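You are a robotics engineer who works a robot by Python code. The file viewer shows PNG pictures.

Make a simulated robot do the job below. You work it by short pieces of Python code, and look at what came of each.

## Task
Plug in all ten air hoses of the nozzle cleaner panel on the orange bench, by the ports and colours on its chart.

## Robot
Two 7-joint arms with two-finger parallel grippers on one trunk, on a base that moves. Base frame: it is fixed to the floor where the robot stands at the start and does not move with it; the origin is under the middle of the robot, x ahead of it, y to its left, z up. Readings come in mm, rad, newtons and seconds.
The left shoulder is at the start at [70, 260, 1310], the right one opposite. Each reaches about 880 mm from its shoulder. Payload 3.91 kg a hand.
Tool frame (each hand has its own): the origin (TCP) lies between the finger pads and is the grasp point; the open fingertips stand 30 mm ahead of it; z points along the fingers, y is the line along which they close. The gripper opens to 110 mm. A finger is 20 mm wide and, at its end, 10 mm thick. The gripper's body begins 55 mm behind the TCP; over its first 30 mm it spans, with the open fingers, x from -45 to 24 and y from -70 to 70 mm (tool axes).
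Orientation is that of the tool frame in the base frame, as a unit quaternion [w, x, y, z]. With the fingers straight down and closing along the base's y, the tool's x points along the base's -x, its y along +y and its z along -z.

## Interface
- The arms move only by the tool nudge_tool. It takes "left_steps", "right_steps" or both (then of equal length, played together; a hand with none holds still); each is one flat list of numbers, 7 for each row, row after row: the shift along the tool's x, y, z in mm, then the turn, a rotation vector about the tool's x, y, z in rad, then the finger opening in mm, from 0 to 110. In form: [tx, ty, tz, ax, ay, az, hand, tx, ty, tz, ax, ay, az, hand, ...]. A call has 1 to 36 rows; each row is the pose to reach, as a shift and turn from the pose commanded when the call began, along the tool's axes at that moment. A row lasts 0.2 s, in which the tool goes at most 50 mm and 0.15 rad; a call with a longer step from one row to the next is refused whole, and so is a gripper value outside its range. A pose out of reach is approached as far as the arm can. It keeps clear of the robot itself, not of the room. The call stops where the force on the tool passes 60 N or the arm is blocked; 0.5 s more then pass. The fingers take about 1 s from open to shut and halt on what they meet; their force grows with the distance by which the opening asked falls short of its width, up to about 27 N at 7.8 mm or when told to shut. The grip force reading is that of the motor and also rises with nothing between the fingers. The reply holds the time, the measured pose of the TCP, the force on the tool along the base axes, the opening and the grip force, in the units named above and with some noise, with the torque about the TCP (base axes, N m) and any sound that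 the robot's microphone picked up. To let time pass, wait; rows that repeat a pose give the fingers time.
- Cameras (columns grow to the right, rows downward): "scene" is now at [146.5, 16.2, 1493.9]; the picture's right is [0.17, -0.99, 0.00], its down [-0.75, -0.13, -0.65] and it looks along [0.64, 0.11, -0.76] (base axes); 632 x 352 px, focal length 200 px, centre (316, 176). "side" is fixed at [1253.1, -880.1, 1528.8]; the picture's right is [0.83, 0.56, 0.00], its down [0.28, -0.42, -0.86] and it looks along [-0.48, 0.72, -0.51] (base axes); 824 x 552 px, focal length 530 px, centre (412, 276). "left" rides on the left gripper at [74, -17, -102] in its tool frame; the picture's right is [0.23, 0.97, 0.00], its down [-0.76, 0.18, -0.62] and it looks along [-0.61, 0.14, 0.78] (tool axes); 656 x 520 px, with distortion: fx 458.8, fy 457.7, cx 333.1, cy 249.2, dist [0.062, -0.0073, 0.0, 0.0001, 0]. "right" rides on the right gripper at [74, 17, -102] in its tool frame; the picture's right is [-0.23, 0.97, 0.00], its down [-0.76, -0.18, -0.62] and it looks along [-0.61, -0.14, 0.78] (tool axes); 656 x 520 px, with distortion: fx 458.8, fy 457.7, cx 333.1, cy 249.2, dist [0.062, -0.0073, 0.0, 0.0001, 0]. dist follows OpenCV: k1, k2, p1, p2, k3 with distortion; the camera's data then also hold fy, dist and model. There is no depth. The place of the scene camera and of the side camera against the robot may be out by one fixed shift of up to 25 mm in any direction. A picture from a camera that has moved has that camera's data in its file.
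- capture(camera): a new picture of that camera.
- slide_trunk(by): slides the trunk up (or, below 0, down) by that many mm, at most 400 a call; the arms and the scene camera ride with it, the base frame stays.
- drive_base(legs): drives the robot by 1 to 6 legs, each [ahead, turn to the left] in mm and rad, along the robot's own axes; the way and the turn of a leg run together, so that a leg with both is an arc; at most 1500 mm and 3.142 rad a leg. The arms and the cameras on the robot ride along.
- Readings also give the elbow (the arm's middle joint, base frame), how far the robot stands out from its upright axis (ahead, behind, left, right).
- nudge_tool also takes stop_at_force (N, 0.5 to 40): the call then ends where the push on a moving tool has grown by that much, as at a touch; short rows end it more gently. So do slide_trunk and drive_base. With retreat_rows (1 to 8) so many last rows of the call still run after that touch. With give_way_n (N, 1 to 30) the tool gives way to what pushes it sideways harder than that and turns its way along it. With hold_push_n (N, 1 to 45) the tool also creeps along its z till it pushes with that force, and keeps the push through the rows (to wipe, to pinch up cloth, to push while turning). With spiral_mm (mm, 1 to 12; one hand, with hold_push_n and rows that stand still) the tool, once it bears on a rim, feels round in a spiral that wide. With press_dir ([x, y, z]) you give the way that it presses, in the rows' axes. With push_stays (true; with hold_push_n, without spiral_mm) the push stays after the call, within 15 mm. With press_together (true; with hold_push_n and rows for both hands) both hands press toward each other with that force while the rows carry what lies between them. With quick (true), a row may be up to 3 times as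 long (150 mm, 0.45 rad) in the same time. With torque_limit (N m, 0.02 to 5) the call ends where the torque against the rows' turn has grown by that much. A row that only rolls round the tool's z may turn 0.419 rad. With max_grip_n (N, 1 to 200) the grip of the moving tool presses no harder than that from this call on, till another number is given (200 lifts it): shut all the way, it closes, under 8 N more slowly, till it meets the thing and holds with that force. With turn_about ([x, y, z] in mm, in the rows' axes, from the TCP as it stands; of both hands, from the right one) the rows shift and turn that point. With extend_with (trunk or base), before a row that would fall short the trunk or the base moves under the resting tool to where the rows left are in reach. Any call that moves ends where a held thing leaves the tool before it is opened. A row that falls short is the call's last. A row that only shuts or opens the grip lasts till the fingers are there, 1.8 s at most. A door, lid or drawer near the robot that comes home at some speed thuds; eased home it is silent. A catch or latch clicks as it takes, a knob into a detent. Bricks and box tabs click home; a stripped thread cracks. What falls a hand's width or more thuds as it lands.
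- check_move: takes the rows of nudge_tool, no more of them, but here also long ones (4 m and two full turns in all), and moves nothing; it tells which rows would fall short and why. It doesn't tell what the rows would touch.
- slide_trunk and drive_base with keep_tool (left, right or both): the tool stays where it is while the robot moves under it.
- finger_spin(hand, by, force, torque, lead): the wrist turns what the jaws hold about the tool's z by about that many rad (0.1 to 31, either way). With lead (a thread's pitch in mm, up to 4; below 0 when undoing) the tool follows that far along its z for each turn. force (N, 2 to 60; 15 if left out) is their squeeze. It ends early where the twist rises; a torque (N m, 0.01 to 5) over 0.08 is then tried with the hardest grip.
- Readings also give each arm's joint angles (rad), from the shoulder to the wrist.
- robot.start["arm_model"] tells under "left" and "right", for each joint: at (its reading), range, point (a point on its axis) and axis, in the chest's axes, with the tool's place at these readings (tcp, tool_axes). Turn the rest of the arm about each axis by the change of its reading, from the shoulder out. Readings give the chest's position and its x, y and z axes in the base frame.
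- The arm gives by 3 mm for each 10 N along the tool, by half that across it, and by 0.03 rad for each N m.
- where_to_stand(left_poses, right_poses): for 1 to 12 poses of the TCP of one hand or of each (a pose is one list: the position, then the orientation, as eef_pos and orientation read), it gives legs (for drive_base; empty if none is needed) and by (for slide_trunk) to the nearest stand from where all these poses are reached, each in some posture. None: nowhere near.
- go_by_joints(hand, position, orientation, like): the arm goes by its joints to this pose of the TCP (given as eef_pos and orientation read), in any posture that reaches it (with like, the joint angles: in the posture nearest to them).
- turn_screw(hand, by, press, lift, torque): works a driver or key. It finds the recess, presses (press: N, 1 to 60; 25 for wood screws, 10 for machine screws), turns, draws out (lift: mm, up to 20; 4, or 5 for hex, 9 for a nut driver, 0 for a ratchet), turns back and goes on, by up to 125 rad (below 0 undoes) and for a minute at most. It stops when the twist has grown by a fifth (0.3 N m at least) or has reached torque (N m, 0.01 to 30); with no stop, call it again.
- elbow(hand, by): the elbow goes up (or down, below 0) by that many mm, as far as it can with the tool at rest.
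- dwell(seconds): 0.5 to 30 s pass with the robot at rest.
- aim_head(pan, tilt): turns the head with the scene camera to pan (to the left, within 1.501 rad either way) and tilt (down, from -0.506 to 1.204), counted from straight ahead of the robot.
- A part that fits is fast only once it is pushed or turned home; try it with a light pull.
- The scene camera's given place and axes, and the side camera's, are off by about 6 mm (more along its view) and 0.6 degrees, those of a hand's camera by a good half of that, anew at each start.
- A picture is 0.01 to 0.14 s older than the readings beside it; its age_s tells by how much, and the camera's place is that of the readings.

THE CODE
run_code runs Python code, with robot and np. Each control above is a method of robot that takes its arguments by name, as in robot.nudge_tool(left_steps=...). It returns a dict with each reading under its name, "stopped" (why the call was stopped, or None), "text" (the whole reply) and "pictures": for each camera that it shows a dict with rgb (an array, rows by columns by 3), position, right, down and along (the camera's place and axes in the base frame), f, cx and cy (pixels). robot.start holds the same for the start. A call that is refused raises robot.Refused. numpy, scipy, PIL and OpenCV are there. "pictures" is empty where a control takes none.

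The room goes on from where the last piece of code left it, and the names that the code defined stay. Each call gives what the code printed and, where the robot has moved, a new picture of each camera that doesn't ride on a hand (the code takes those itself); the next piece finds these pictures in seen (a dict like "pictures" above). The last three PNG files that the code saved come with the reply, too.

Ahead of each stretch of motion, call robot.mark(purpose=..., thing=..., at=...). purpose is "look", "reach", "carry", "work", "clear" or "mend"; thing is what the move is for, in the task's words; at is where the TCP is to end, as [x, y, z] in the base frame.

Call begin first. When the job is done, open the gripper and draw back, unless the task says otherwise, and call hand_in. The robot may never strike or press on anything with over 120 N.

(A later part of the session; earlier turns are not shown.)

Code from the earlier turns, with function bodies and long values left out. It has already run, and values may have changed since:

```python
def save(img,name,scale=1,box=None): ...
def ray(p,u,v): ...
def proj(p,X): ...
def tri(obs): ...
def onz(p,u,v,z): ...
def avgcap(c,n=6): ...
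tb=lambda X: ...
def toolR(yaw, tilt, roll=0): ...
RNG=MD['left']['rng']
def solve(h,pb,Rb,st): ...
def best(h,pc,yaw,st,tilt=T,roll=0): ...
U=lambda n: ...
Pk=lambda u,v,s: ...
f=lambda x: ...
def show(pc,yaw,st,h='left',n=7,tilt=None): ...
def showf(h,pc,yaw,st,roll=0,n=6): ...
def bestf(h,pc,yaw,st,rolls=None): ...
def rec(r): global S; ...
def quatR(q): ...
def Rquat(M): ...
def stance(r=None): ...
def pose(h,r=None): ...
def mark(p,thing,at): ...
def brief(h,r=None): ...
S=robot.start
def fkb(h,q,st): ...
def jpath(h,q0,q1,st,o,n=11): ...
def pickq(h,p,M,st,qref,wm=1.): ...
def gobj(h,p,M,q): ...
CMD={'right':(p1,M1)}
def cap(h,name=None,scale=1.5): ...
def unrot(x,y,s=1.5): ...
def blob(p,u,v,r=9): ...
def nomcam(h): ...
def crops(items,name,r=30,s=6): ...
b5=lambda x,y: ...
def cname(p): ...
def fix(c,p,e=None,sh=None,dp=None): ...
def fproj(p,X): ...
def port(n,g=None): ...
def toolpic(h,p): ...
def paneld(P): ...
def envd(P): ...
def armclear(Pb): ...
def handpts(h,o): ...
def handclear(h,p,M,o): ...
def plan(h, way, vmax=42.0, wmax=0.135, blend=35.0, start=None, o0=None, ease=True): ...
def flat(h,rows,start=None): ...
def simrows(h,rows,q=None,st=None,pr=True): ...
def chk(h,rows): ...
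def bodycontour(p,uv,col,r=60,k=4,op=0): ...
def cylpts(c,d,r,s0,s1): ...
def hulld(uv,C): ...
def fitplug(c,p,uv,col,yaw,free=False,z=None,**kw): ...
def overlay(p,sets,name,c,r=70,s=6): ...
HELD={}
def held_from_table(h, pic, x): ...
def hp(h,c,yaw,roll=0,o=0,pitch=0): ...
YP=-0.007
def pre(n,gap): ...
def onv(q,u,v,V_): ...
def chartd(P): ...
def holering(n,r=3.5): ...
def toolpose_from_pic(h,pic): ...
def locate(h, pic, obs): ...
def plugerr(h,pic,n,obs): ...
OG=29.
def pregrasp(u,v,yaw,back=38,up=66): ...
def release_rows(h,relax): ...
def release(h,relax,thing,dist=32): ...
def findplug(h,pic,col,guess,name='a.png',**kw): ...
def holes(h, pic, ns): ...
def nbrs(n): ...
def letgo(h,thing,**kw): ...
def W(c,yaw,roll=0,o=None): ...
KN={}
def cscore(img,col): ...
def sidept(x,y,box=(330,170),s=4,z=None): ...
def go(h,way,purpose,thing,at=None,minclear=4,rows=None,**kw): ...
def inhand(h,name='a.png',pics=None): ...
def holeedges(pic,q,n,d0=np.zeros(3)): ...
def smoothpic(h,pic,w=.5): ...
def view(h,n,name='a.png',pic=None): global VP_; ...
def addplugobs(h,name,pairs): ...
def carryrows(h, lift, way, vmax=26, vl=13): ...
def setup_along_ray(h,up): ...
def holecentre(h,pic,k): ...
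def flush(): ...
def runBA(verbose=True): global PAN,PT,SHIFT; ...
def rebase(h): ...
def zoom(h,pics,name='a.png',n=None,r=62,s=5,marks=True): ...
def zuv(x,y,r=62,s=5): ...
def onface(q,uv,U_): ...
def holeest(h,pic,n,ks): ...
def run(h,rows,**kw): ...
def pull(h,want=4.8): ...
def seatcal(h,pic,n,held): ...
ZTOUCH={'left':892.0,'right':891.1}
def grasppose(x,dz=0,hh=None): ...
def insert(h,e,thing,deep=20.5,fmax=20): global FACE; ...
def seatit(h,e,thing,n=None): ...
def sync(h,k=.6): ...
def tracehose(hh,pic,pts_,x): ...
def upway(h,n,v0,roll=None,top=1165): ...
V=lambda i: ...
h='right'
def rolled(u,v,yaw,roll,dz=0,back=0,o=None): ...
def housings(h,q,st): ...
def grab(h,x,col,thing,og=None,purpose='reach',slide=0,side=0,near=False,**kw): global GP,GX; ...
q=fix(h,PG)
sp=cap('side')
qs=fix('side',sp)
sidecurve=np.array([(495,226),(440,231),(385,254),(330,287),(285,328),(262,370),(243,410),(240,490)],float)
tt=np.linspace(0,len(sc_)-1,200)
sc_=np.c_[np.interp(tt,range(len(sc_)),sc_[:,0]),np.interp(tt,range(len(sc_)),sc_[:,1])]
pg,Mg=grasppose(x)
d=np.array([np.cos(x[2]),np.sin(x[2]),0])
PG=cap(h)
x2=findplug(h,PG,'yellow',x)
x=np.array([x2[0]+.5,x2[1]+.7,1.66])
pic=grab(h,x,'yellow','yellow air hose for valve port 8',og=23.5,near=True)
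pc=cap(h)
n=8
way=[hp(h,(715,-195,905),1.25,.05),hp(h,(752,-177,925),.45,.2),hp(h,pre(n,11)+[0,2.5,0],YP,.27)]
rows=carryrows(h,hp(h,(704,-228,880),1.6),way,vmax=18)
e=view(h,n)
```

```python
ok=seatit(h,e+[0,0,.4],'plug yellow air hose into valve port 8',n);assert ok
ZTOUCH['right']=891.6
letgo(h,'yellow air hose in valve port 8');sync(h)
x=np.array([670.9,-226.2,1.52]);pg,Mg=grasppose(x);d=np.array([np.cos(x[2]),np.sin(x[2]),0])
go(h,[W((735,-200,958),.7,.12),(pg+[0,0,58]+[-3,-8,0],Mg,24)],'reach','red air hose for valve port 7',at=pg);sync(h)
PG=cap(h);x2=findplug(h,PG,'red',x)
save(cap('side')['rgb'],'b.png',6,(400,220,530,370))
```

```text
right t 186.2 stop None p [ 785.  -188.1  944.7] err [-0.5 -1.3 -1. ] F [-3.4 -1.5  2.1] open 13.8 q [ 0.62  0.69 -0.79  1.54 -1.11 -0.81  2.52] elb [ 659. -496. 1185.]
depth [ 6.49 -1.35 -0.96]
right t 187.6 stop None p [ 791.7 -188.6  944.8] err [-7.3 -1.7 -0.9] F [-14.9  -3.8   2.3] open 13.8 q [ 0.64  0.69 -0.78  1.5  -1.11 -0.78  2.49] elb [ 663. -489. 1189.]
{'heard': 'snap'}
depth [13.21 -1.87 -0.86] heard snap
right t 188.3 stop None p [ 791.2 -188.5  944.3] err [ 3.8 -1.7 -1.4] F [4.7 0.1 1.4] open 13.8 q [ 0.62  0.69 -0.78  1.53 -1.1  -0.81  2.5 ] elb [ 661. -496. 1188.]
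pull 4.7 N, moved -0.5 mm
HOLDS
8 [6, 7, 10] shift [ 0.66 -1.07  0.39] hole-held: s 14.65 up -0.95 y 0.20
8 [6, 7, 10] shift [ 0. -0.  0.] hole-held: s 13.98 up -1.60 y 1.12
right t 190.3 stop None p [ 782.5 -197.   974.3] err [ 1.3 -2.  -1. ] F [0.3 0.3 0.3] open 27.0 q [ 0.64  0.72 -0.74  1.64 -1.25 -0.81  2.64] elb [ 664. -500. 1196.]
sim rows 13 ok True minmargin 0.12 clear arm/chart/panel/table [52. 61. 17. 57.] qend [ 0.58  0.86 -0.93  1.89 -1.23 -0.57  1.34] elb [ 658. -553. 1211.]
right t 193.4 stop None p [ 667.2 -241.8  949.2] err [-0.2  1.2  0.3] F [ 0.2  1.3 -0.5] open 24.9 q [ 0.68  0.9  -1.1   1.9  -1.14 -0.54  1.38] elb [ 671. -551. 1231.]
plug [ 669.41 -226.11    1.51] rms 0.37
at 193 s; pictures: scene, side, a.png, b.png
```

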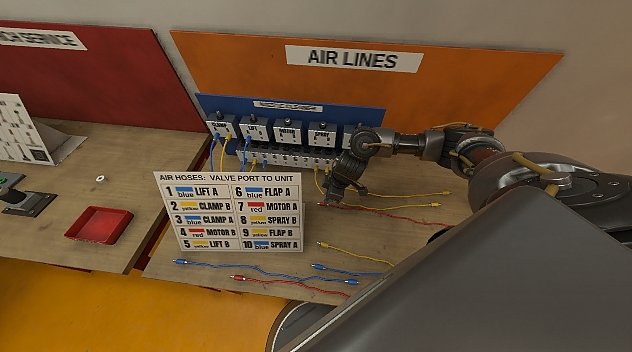

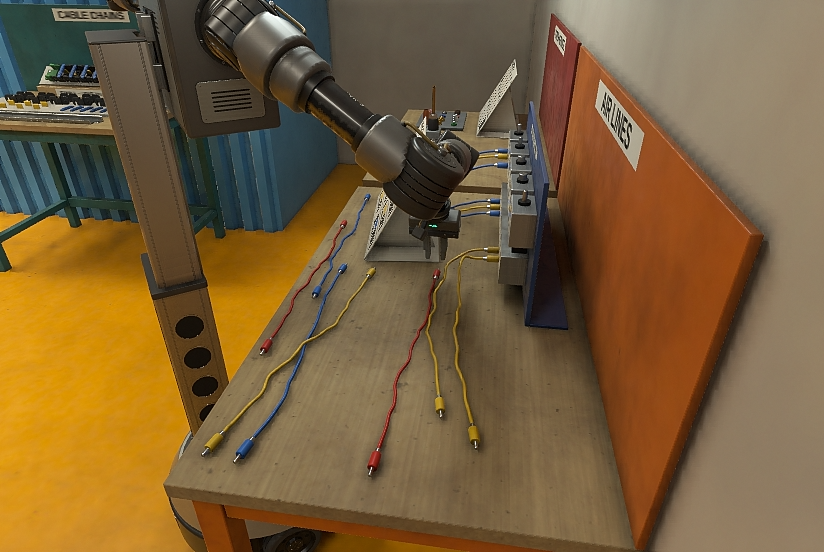

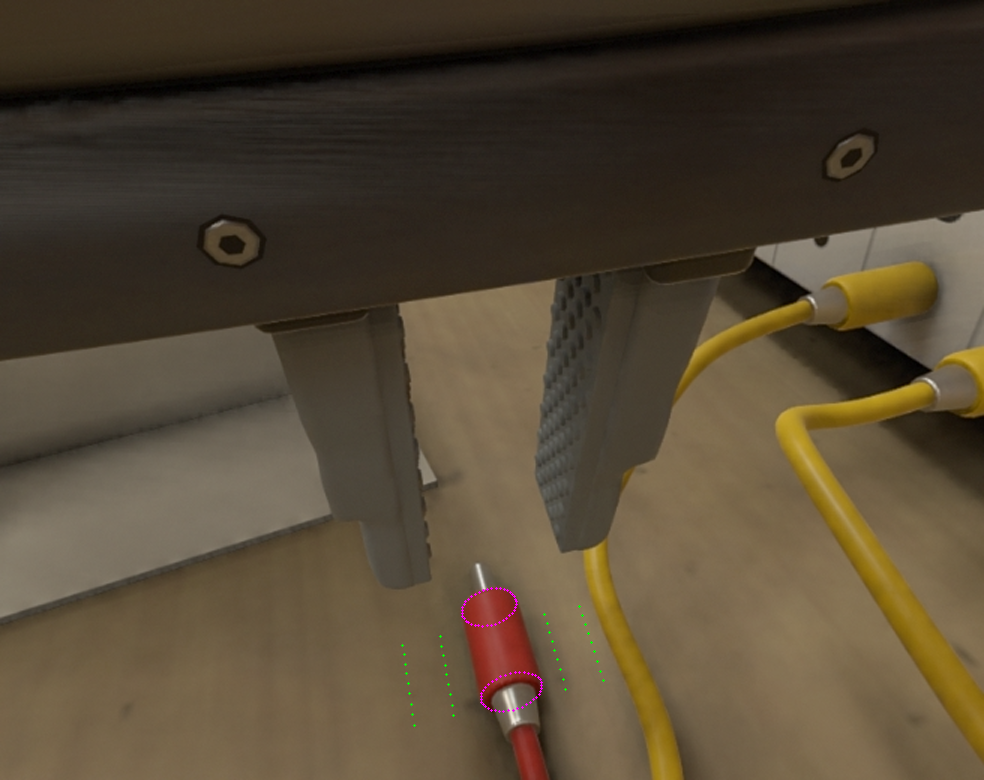

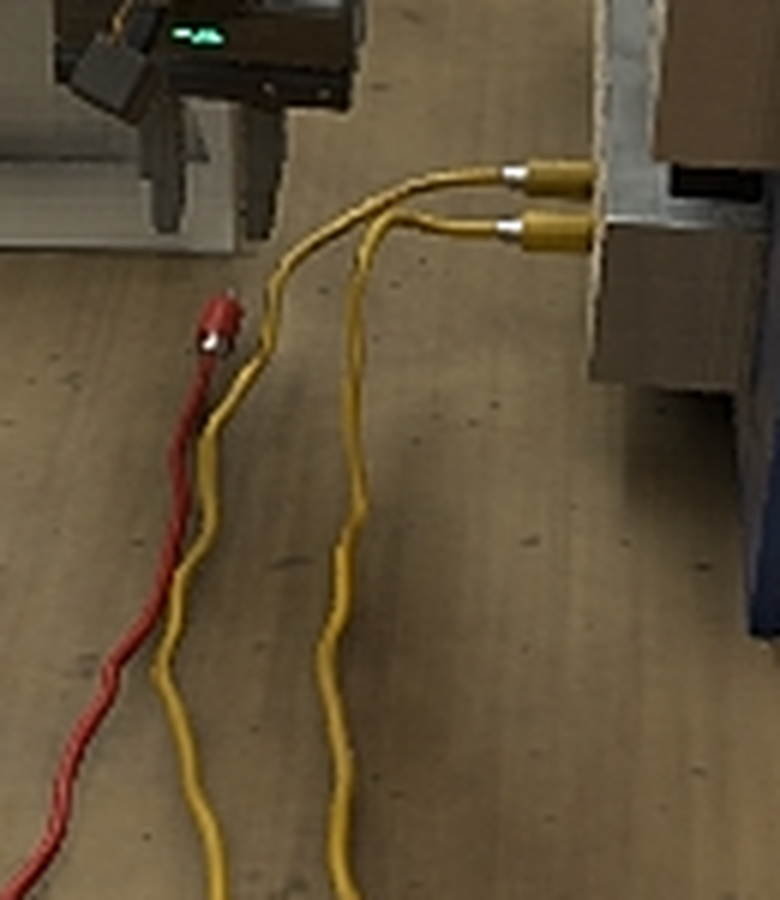

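```python
x=x2+[.3,0,0]
pic=grab(h,x,'red','red air hose for valve port 7',og=22.5);pc=cap(h);inhand(h,'c.png',pics=[pic,pc])
n=7
way=[hp(h,(700,-165,935),1.2,.05),hp(h,(750,-133,935),.45,.2),hp(h,pre(n,11)+[0,2.5,0],YP,.27)]
rows=carryrows(h,hp(h,(670,-212,895),1.5),way,vmax=20)
go(h,None,'carry','red air hose to valve port 7',rows=rows)
sync(h);e=view(h,n)
save(cap('side')['rgb'],'b.png',3,(330,100,580,500))
```

```text
sim rows 5 ok True minmargin 0.37 clear arm/chart/panel/table [73. 64. 93. -1.] qend [ 0.6   0.84 -1.12  1.73 -0.97 -0.56  1.19] elb [ 657. -541. 1202.]
right t 194.7 stop None p [ 669.1 -234.2  891.2] err [-0.1  0.8  0.3] F [ 0.1 -0.6  3.4] open 22.6 q [ 0.6   0.83 -1.12  1.72 -0.98 -0.56  1.19] elb [ 656. -540. 1204.]
right t 195.5 stop None p [ 668.7 -234.3  891.2] err [-0.4  0.7  0.3] F [-0.9 -0.1  4.1] open 13.7 q [ 0.6   0.83 -1.12  1.72 -0.98 -0.56  1.19] elb [ 656. -540. 1204.]
Fz 3.4 z 891.2 891.2 plug [ 670.03 -228.18    1.5 ] rms 0.60 in tool [-0.42 -0.23 25.4 ] s 7.41 up -24.30
sim rows 17 ok True minmargin 0.23 clear arm/chart/panel/table [41. 39. 25.  8.] qend [ 0.7   0.6  -0.87  1.49 -1.12 -0.84  2.58] elb [ 661. -451. 1185.]
right t 199.4 stop None p [ 769.  -140.1  944.5] err [-1.6 -0.3  0. ] F [-3.3 -0.3  1.2] open 13.6 q [ 0.71  0.6  -0.89  1.49 -1.11 -0.83  2.59] elb [ 665. -449. 1186.]
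reading-cmd [ 0.84 -0.12 -0.12]
edges {5: 40, 6: 40, 7: 28}
shift [ 0.07 -1.36 -0.56  0.14] tip->hole [11.71 -3.66 -0.42] axis [1.0, -0.01, -0.002]
at 200 s; pictures: scene, side, c.png, a.png, b.png
```

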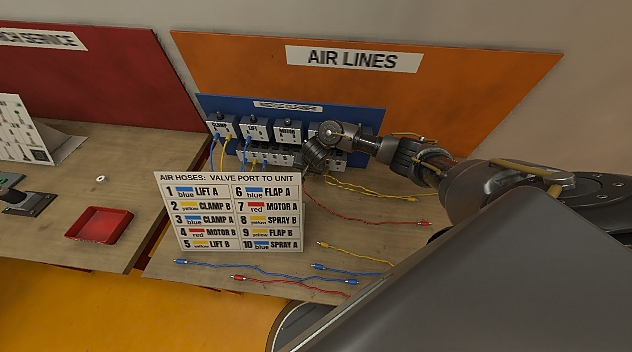

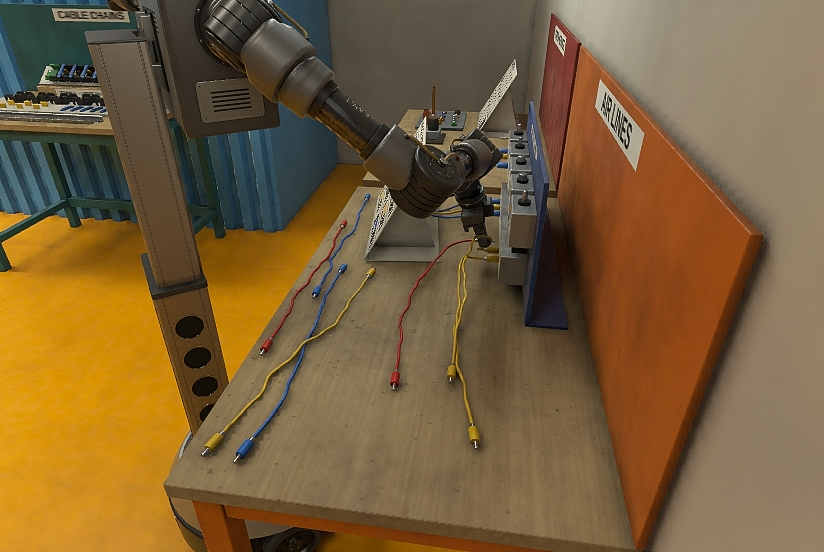

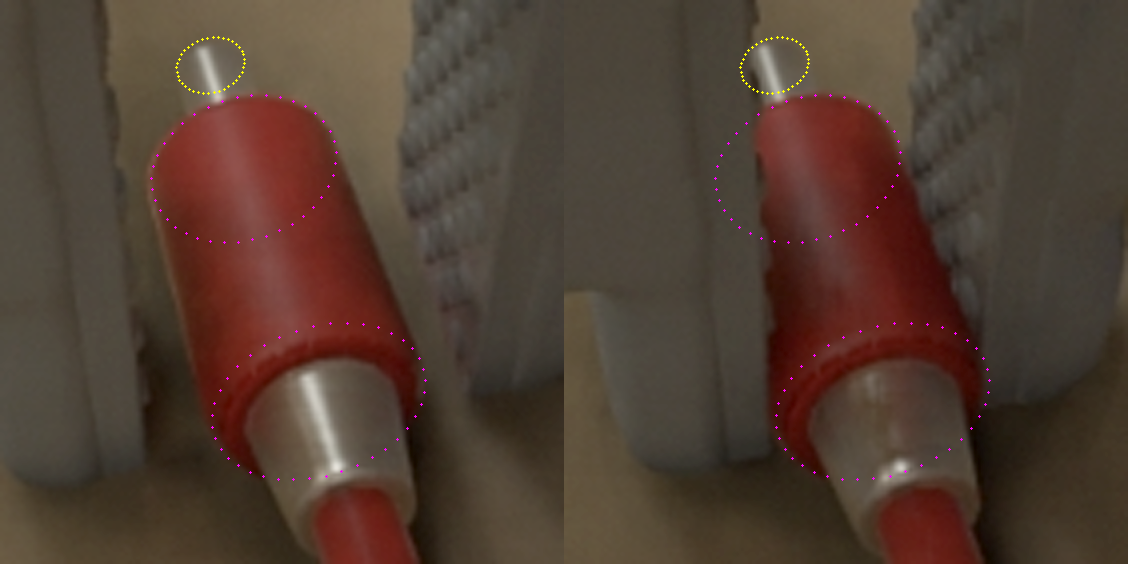

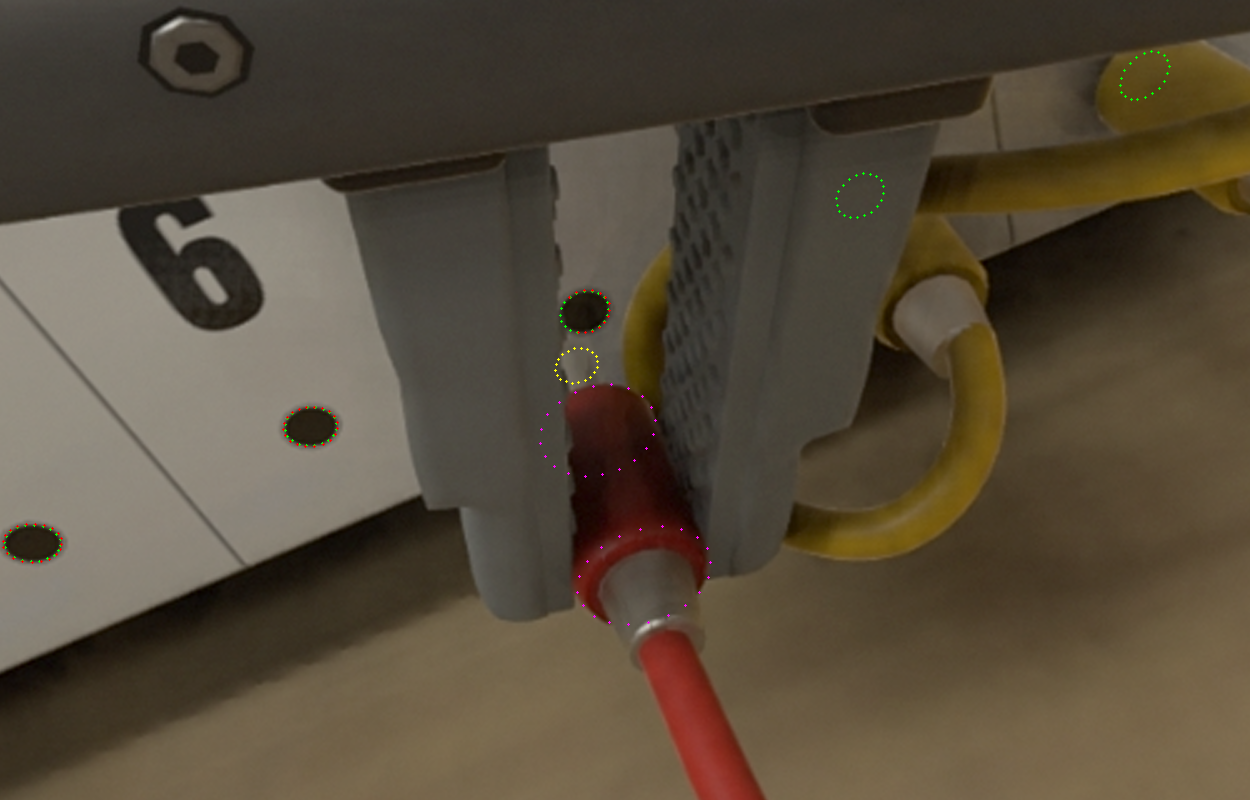

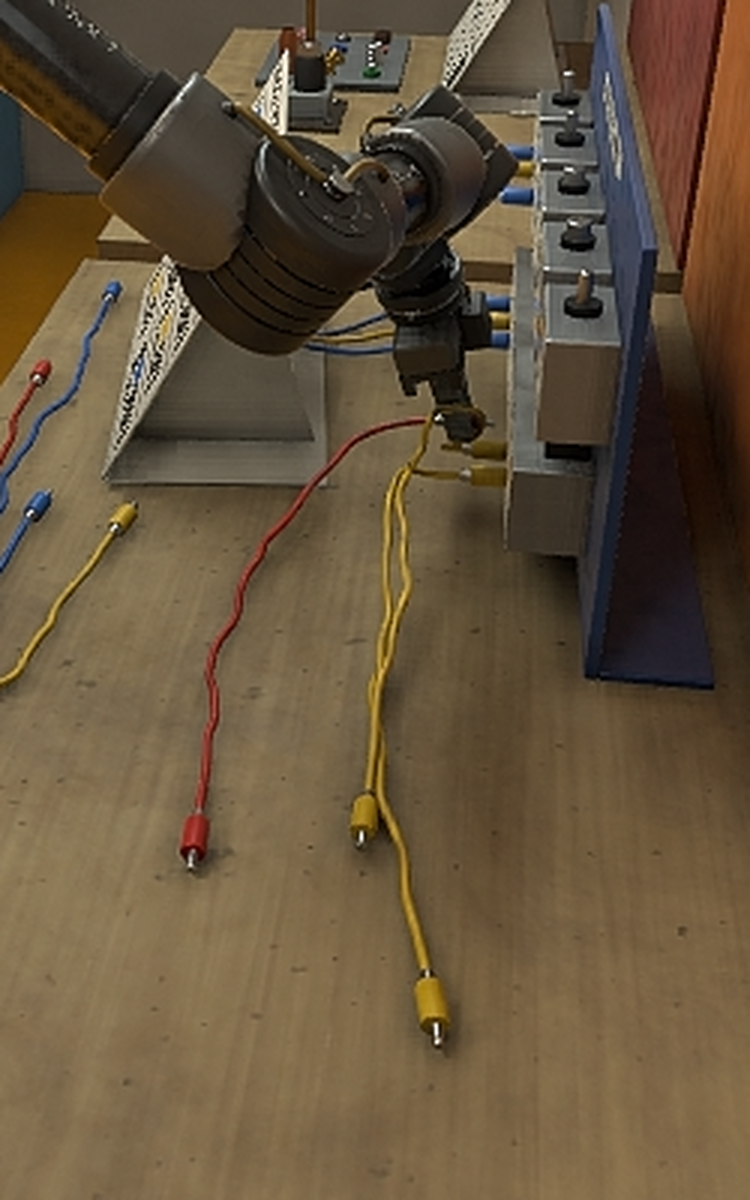

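```python
import inspect
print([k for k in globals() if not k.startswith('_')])
PG=cap('right','r0')
PS=cap('side','s0')
print(tb(pose('right')[0]) if isinstance(pose('right'),tuple) else pose('right'))
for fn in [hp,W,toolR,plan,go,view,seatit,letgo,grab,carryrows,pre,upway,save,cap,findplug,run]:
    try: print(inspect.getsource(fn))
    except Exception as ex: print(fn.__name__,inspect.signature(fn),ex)
```

```text
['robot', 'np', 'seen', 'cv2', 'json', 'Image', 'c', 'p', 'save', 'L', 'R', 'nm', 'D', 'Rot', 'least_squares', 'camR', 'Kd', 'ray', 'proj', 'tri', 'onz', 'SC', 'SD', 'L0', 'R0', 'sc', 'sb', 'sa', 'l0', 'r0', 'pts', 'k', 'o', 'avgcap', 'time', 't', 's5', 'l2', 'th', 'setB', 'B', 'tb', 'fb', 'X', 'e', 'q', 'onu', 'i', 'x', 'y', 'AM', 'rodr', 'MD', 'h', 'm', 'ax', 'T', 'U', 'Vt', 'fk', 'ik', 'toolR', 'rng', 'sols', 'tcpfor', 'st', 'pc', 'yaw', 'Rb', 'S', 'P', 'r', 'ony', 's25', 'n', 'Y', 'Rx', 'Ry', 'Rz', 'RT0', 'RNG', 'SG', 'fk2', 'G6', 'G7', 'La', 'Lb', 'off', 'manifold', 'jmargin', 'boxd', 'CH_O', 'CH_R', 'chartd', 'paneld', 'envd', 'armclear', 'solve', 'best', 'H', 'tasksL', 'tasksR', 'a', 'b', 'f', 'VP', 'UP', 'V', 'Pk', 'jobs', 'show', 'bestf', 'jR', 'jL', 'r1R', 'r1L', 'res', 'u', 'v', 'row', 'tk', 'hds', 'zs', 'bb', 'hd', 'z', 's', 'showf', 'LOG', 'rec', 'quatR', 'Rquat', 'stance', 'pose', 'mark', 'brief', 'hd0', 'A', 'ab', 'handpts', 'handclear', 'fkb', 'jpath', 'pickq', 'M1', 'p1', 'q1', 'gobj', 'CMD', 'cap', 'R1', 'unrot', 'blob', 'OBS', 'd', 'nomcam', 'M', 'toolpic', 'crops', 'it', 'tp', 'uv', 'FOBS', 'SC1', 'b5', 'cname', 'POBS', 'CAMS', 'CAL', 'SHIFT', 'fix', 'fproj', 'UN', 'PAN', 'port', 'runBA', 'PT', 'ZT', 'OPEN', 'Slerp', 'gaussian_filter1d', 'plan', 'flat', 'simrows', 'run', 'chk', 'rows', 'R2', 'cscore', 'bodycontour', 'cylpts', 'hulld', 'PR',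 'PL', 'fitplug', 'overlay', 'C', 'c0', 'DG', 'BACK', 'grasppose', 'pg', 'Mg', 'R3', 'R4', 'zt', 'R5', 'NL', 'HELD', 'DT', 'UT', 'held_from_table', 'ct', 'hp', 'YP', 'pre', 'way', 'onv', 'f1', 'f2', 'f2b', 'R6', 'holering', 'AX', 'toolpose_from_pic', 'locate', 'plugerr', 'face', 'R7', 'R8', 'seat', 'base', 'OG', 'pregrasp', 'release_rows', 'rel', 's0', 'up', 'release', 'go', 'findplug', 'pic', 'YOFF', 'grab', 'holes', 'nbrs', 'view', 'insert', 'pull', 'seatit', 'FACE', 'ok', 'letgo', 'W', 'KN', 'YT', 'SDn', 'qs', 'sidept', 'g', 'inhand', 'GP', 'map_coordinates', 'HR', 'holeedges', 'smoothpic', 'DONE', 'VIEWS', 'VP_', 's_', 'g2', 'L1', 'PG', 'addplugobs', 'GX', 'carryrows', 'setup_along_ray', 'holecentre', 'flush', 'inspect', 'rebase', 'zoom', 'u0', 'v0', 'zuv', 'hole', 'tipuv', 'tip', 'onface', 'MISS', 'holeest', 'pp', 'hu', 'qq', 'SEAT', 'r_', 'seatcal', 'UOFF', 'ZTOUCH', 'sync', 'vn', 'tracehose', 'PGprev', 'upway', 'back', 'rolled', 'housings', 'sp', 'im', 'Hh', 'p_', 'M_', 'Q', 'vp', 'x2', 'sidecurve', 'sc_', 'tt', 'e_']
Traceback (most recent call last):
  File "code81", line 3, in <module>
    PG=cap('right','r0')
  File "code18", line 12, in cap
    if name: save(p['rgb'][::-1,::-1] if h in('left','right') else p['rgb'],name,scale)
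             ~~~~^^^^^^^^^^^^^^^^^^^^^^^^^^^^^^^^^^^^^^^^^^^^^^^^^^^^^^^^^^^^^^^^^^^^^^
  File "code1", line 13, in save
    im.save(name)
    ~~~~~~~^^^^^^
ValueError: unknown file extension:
at 200 s; pictures: none, as the robot has not moved
```

```python
PG=cap('right','r0.png')
PS=cap('side','s0.png')
print(pose('right'))
import dis
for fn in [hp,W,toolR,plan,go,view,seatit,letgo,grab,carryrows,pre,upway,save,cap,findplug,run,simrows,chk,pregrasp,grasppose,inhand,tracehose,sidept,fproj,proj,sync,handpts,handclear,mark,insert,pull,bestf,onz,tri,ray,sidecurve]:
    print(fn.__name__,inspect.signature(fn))
```

```text
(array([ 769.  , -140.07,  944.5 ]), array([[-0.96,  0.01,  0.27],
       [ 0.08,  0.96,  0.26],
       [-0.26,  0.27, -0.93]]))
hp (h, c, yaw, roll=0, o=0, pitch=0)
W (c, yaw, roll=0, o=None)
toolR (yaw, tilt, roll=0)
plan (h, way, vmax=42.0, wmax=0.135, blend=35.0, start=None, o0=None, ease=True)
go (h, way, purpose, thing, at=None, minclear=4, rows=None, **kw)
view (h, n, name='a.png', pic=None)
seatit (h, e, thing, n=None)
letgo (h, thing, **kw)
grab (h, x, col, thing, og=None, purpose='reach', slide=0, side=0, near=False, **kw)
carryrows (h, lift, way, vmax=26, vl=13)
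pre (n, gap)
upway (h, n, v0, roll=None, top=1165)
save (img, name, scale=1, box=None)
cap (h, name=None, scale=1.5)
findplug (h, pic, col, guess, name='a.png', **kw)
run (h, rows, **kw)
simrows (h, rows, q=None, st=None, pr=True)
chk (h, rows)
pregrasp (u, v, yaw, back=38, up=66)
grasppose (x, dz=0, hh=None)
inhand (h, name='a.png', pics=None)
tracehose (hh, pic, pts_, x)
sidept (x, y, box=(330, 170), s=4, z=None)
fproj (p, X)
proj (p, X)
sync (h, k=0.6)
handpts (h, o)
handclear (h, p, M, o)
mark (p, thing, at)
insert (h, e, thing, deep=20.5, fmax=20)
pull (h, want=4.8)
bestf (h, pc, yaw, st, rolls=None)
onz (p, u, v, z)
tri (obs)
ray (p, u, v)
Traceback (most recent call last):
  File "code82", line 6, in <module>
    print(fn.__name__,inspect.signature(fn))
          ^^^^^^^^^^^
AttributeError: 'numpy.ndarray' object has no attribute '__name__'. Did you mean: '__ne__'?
at 200 s; pictures: r0.png, s0.png
```

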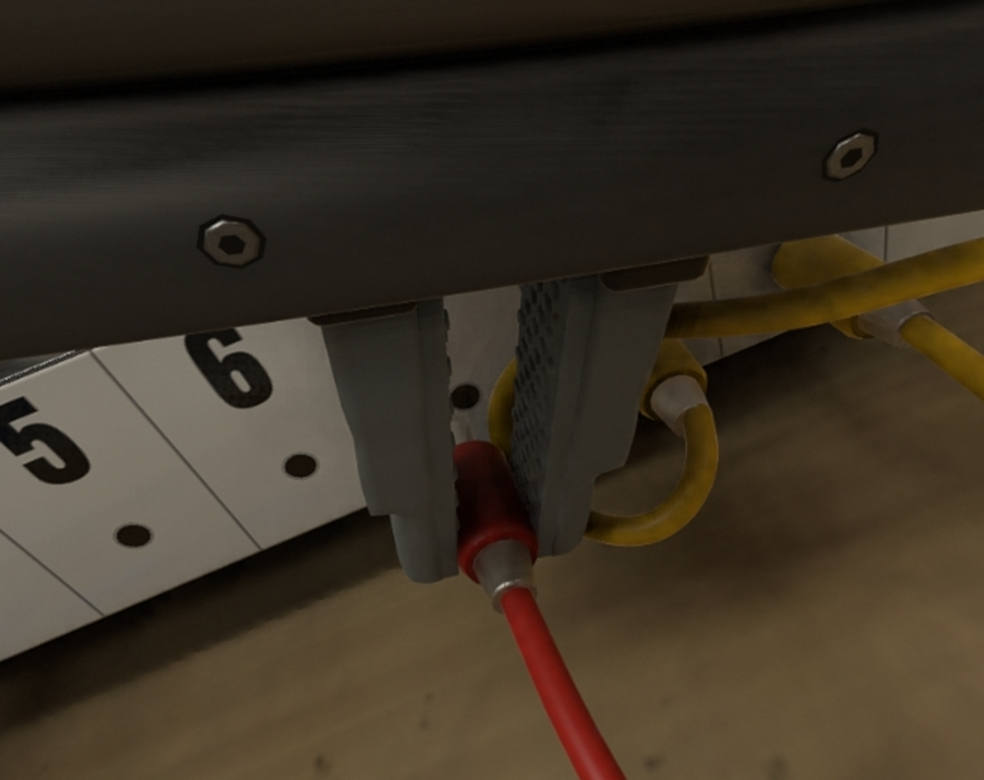

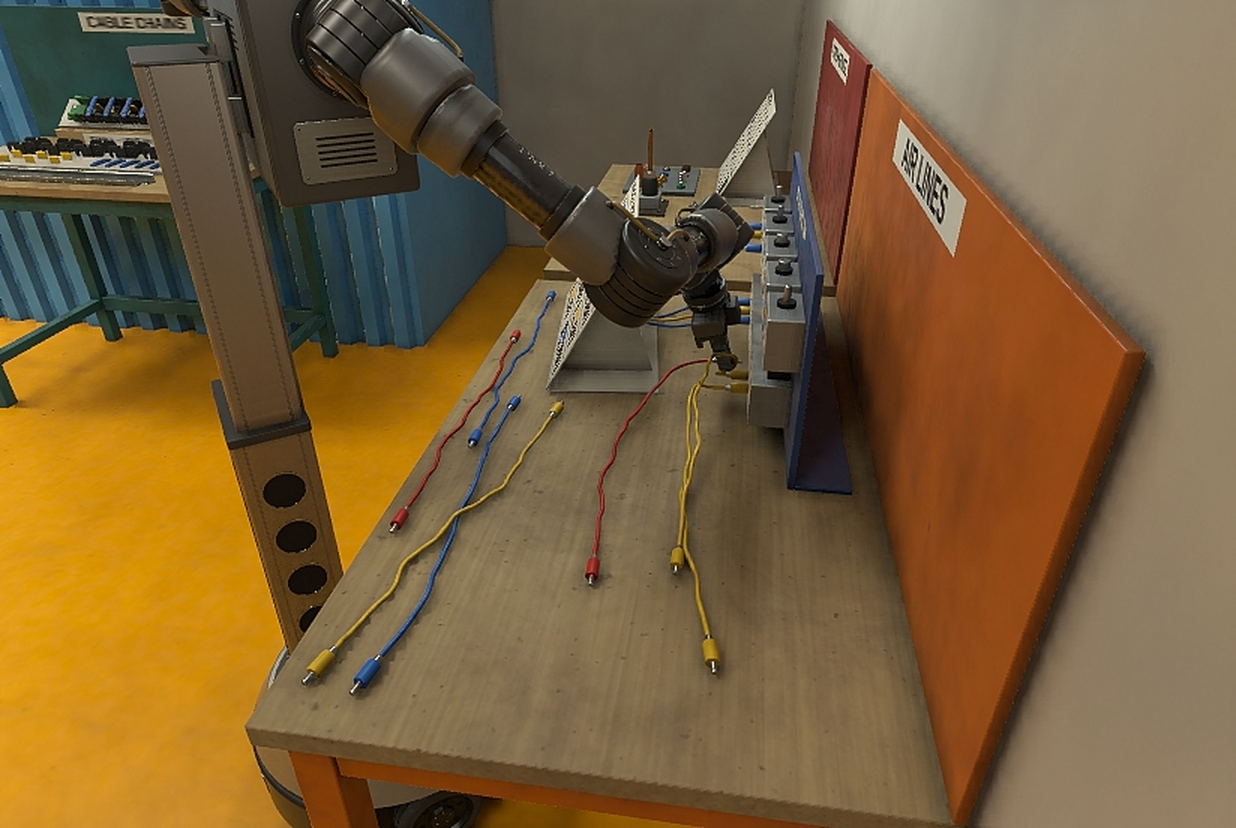

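```python
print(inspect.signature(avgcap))
ims=[robot.capture(camera='side')['pictures']['side']['rgb'].astype(float) for _ in range(6)]
im=np.mean(ims,0)
im=(255*(im/255)**0.7).astype(np.uint8)
save(im,'s1.png',8,(420,190,540,300))
ims=[robot.capture(camera='scene')['pictures']['scene']['rgb'].astype(float) for _ in range(4)]
im=np.mean(ims,0)
im=(255*(im/255)**0.7).astype(np.uint8)
save(im,'s2.png',2)
im=(255*(PG['rgb'][::-1,::-1]/255)**0.55).astype(np.uint8)
save(im,'r1.png',3,(250,130,656,440))
print(HELD, CMD['right'], OG, YP)
```

```text
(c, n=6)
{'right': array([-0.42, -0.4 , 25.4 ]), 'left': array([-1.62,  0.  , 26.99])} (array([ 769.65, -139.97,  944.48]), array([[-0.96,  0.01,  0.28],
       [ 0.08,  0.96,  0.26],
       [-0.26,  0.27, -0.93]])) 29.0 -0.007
at 200 s; pictures: s1.png, s2.png, r1.png
```

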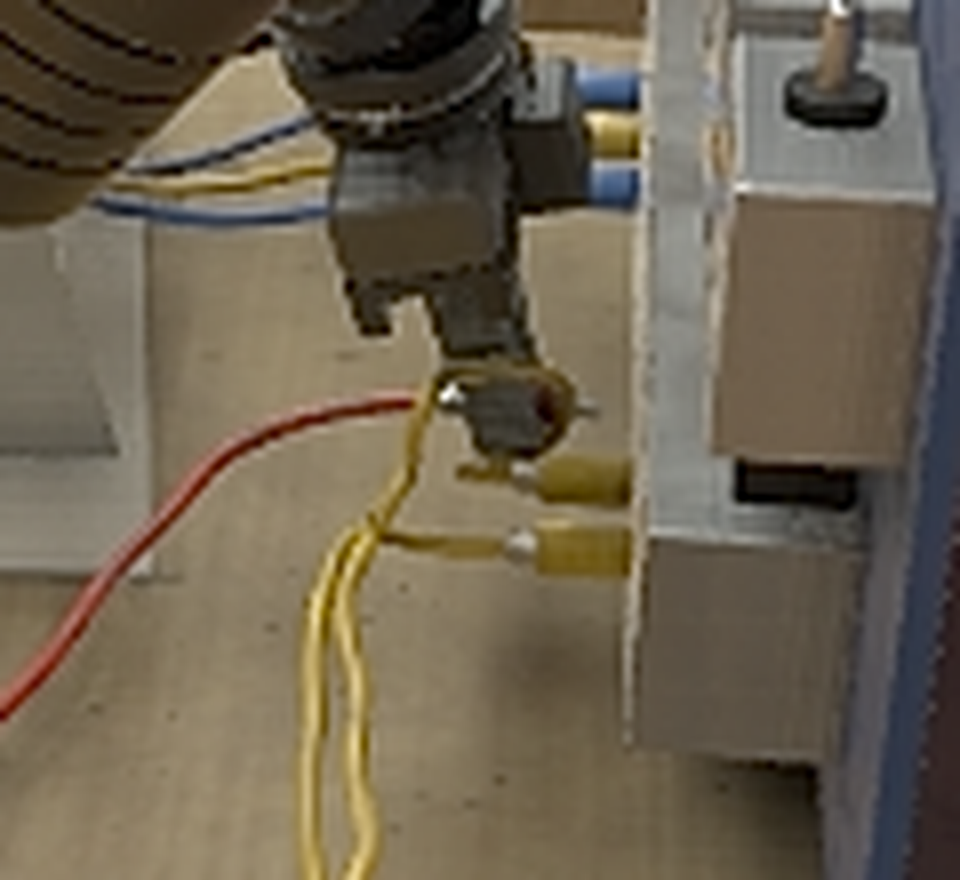

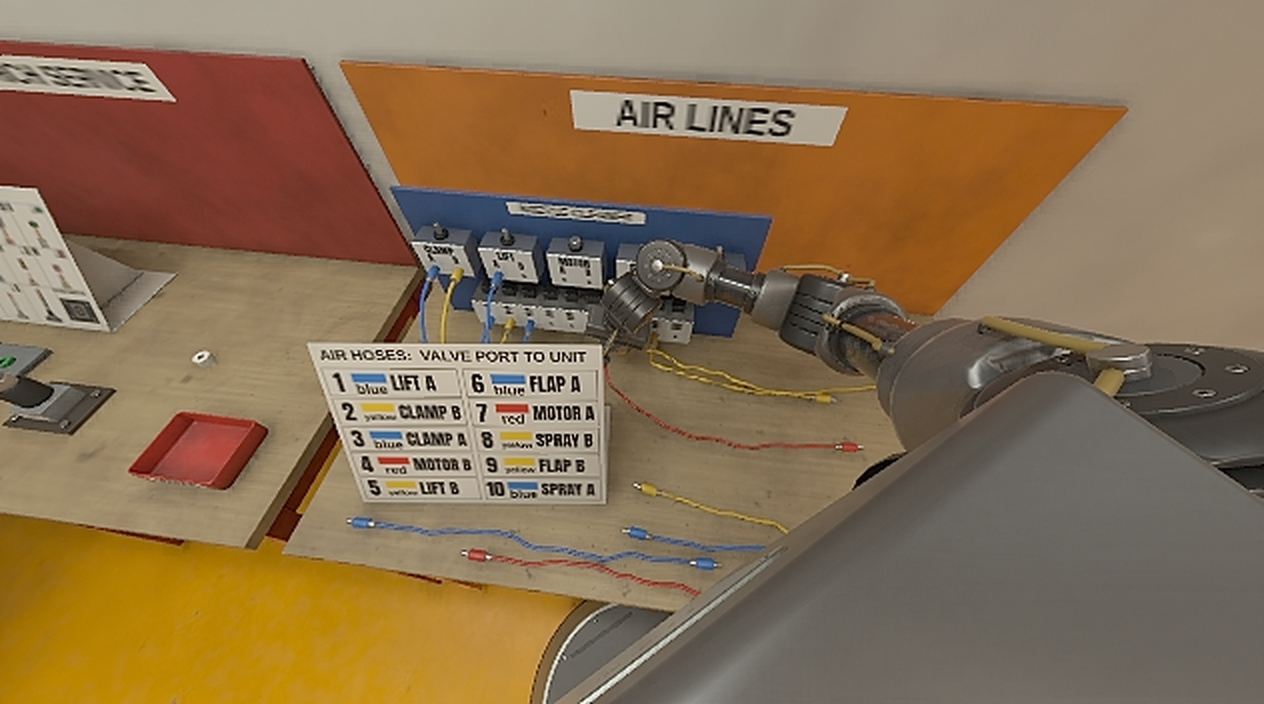

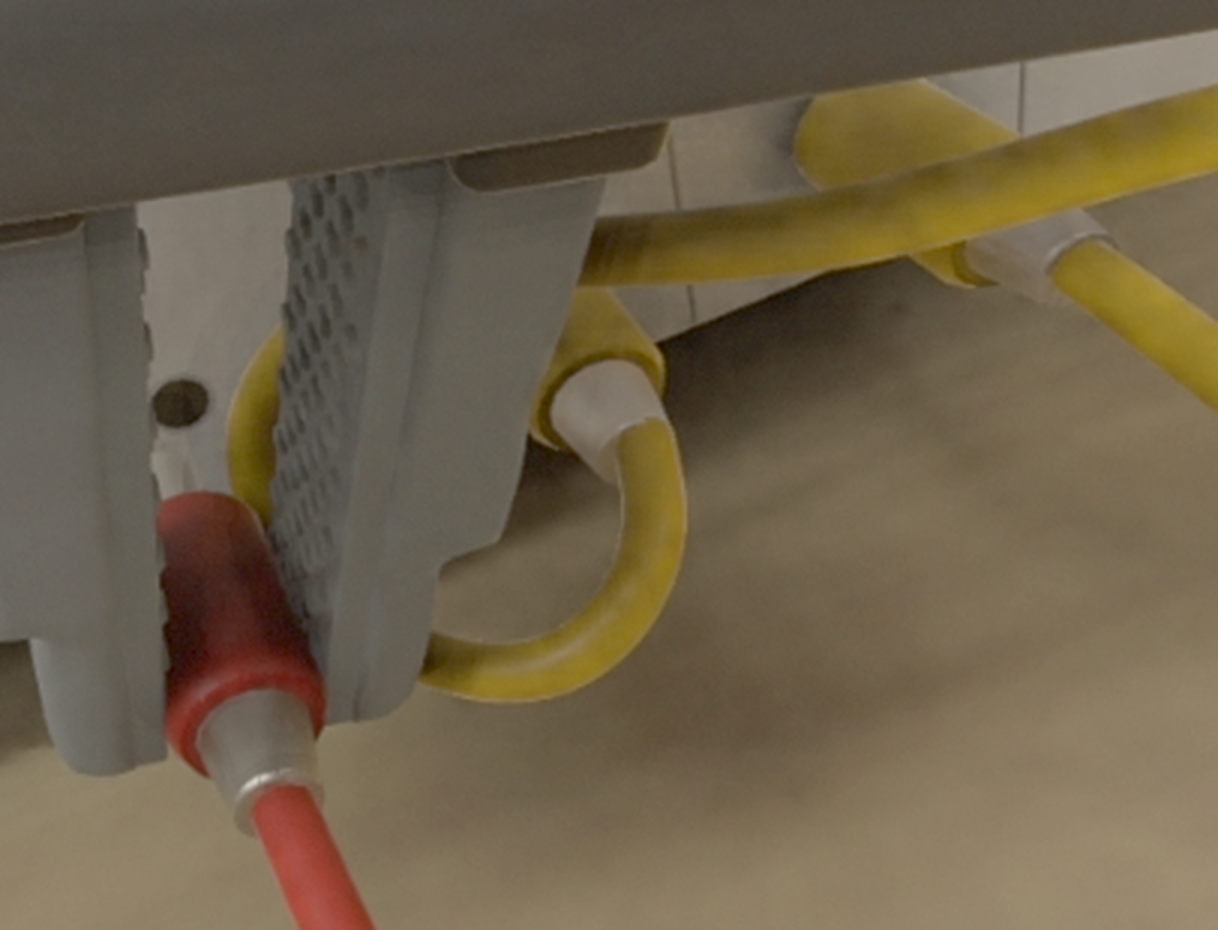

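```python
h='right';n=7
p0=pre(7,11);print(p0)
way=[hp(h,p0+[-18,4,8],YP,0.27),hp(h,p0+[-34,10,40],YP,0.27),hp(h,p0+[-34,12,62],YP,0.27)]
rows=plan(h,way,vmax=16)
r=go(h,way,'mend','red hose 7: free the finger from yellow hose 8',rows=rows,stop_at_force=12)
sync(h)
PG=cap('right','r0.png')
ims=[robot.capture(camera='side')['pictures']['side']['rgb'].astype(float) for _ in range(6)]
im=np.mean(ims,0)
im=(255*(im/255)**0.7).astype(np.uint8)
save(im,'s1.png',8,(420,190,540,300))
```

```text
[ 778.09 -136.27  920.93]
sim rows 6 ok False minmargin 0.02 clear arm/chart/panel/table [27. -7. 33. 56.] qend [ 0.81  0.59 -0.91  1.68 -1.45 -0.85  2.98] elb [ 679. -433. 1210.]
Traceback (most recent call last):
  File "code84", line 5, in <module>
    r=go(h,way,'mend','red hose 7: free the finger from yellow hose 8',rows=rows,stop_at_force=12)
  File "code41", line 18, in go
    assert all(x[1] for x in o),'IK fails'
           ~~~^^^^^^^^^^^^^^^^^
AssertionError: IK fails
at 200 s; pictures: none, as the robot has not moved
```

```python
print(S.keys()); print(S['right'] if 'right' in S else '')
print(RNG['right'] if isinstance(RNG,dict) else RNG)
for yw,rl in [(YP,0.27),(0.15,0.27),(0.3,0.27),(0.15,0.15),(0.3,0.1)]:
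    way=[hp(h,p0+[-18,4,8],YP,0.27),hp(h,p0+[-30,10,40],(yw+YP)/2,rl),hp(h,p0+[-30,10,62],yw,rl)]
    rows=plan(h,way,vmax=16)
    o=simrows(h,rows); print(chk(h,rows))
```

```text
dict_keys(['stopped', 'text', 'time', 'left_eef_pos', 'left_orientation', 'left_wrist_force', 'left_ft_torque', 'left_opening', 'left_grip_force', 'left_joint angles', 'left_elbow', 'right_eef_pos', 'right_orientation', 'right_wrist_force', 'right_ft_torque', 'right_opening', 'right_grip_force', 'right_joint angles', 'right_elbow', "right joints allow a turn about the tool's z of", 'trunk travel left (down, up)', 'robot x, y, heading', 'stands out', 'chest position', 'chest axes', 'head pan, tilt', 'pictures'])

[[-1.15  2.97]
 [-0.4   2.57]
 [-2.57  2.57]
 [ 0.03  2.51]
 [-1.47  1.47]
 [-2.01  2.01]
 [-3.    3.  ]]
sim rows 6 ok True minmargin 0.02 clear arm/chart/panel/table [30. -4. 32. 56.] qend [ 0.81  0.59 -0.91  1.68 -1.45 -0.85  2.98] elb [ 680. -434. 1212.]
every row is in reach
None
sim rows 6 ok True minmargin 0.06 clear arm/chart/panel/table [33. -3. 32. 56.] qend [ 0.78  0.62 -0.86  1.68 -1.4  -0.79  2.75] elb [ 678. -446. 1208.]
every row is in reach
None
sim rows 6 ok True minmargin 0.12 clear arm/chart/panel/table [36.  7. 32. 56.] qend [ 0.79  0.65 -0.87  1.67 -1.35 -0.71  2.57] elb [ 681. -456. 1213.]
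every row is in reach
None
sim rows 6 ok True minmargin 0.02 clear arm/chart/panel/table [29. -4. 32. 56.] qend [ 0.97  0.59 -1.12  1.63 -1.45 -0.74  2.92] elb [ 700. -414. 1246.]
every row is in reach
None
sim rows 6 ok True minmargin 0.02 clear arm/chart/panel/table [30. -3. 32. 56.] qend [ 0.99  0.59 -1.15  1.61 -1.45 -0.71  2.77] elb [ 702. -411. 1251.]
every row is in reach
None
at 200 s; pictures: scene, side
```

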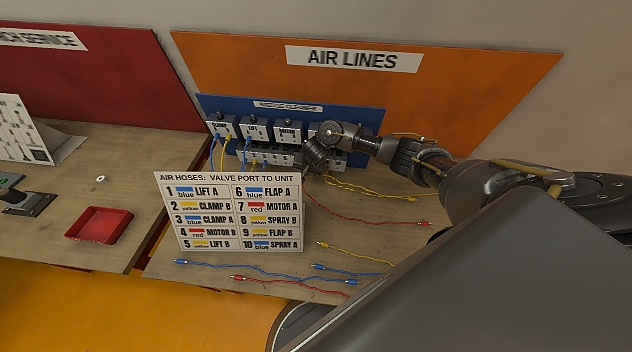

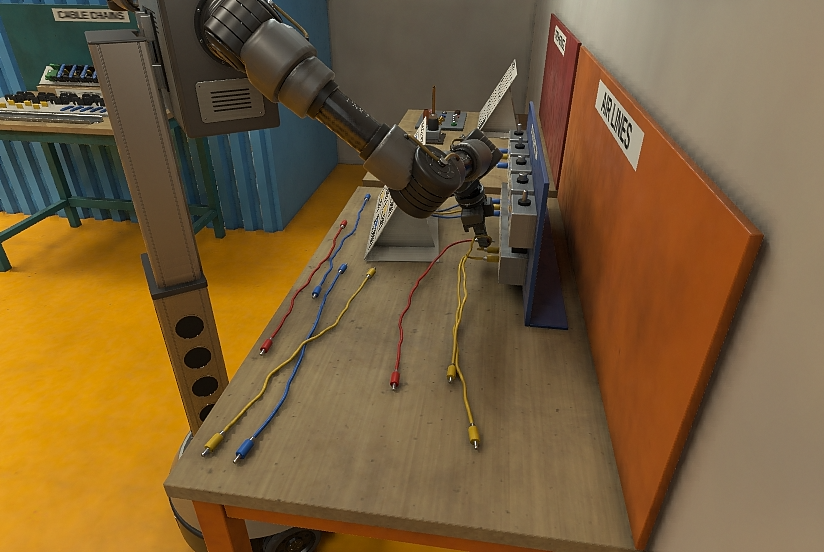

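```python
way=[hp(h,p0+[-15,1,9],0.08,0.27),hp(h,p0+[-23,3,38],0.25,0.27),hp(h,p0+[-24,4,62],0.35,0.27)]
rows=plan(h,way,vmax=15)
r=go(h,way,'mend','red hose 7: free the finger from yellow hose 8',rows=rows,stop_at_force=12)
sync(h)
PG=cap('right','r0.png')
def sidez(name='s1.png',box=(420,190,540,300),s=8):
    ims=[robot.capture(camera='side')['pictures']['side']['rgb'].astype(float) for _ in range(6)]
    im=np.mean(ims,0)
    im=(255*(im/255)**0.7).astype(np.uint8)
    save(im,name,s,box)
sidez()
```

```text
sim rows 6 ok True minmargin 0.15 clear arm/chart/panel/table [46. 20. 31. 57.] qend [ 0.79  0.67 -0.88  1.66 -1.32 -0.67  2.49] elb [ 684. -464. 1218.]
right t 201.1 stop None p [ 749.3 -140.3 1006.4] err [ 0.1  0.3 -0.1] F [-0.3 -0.4 -0.3] open 13.7 q [ 0.83  0.69 -0.95  1.67 -1.27 -0.65  2.51] elb [ 688. -467. 1227.]
at 201 s; pictures: scene, side, r0.png, s1.png
```

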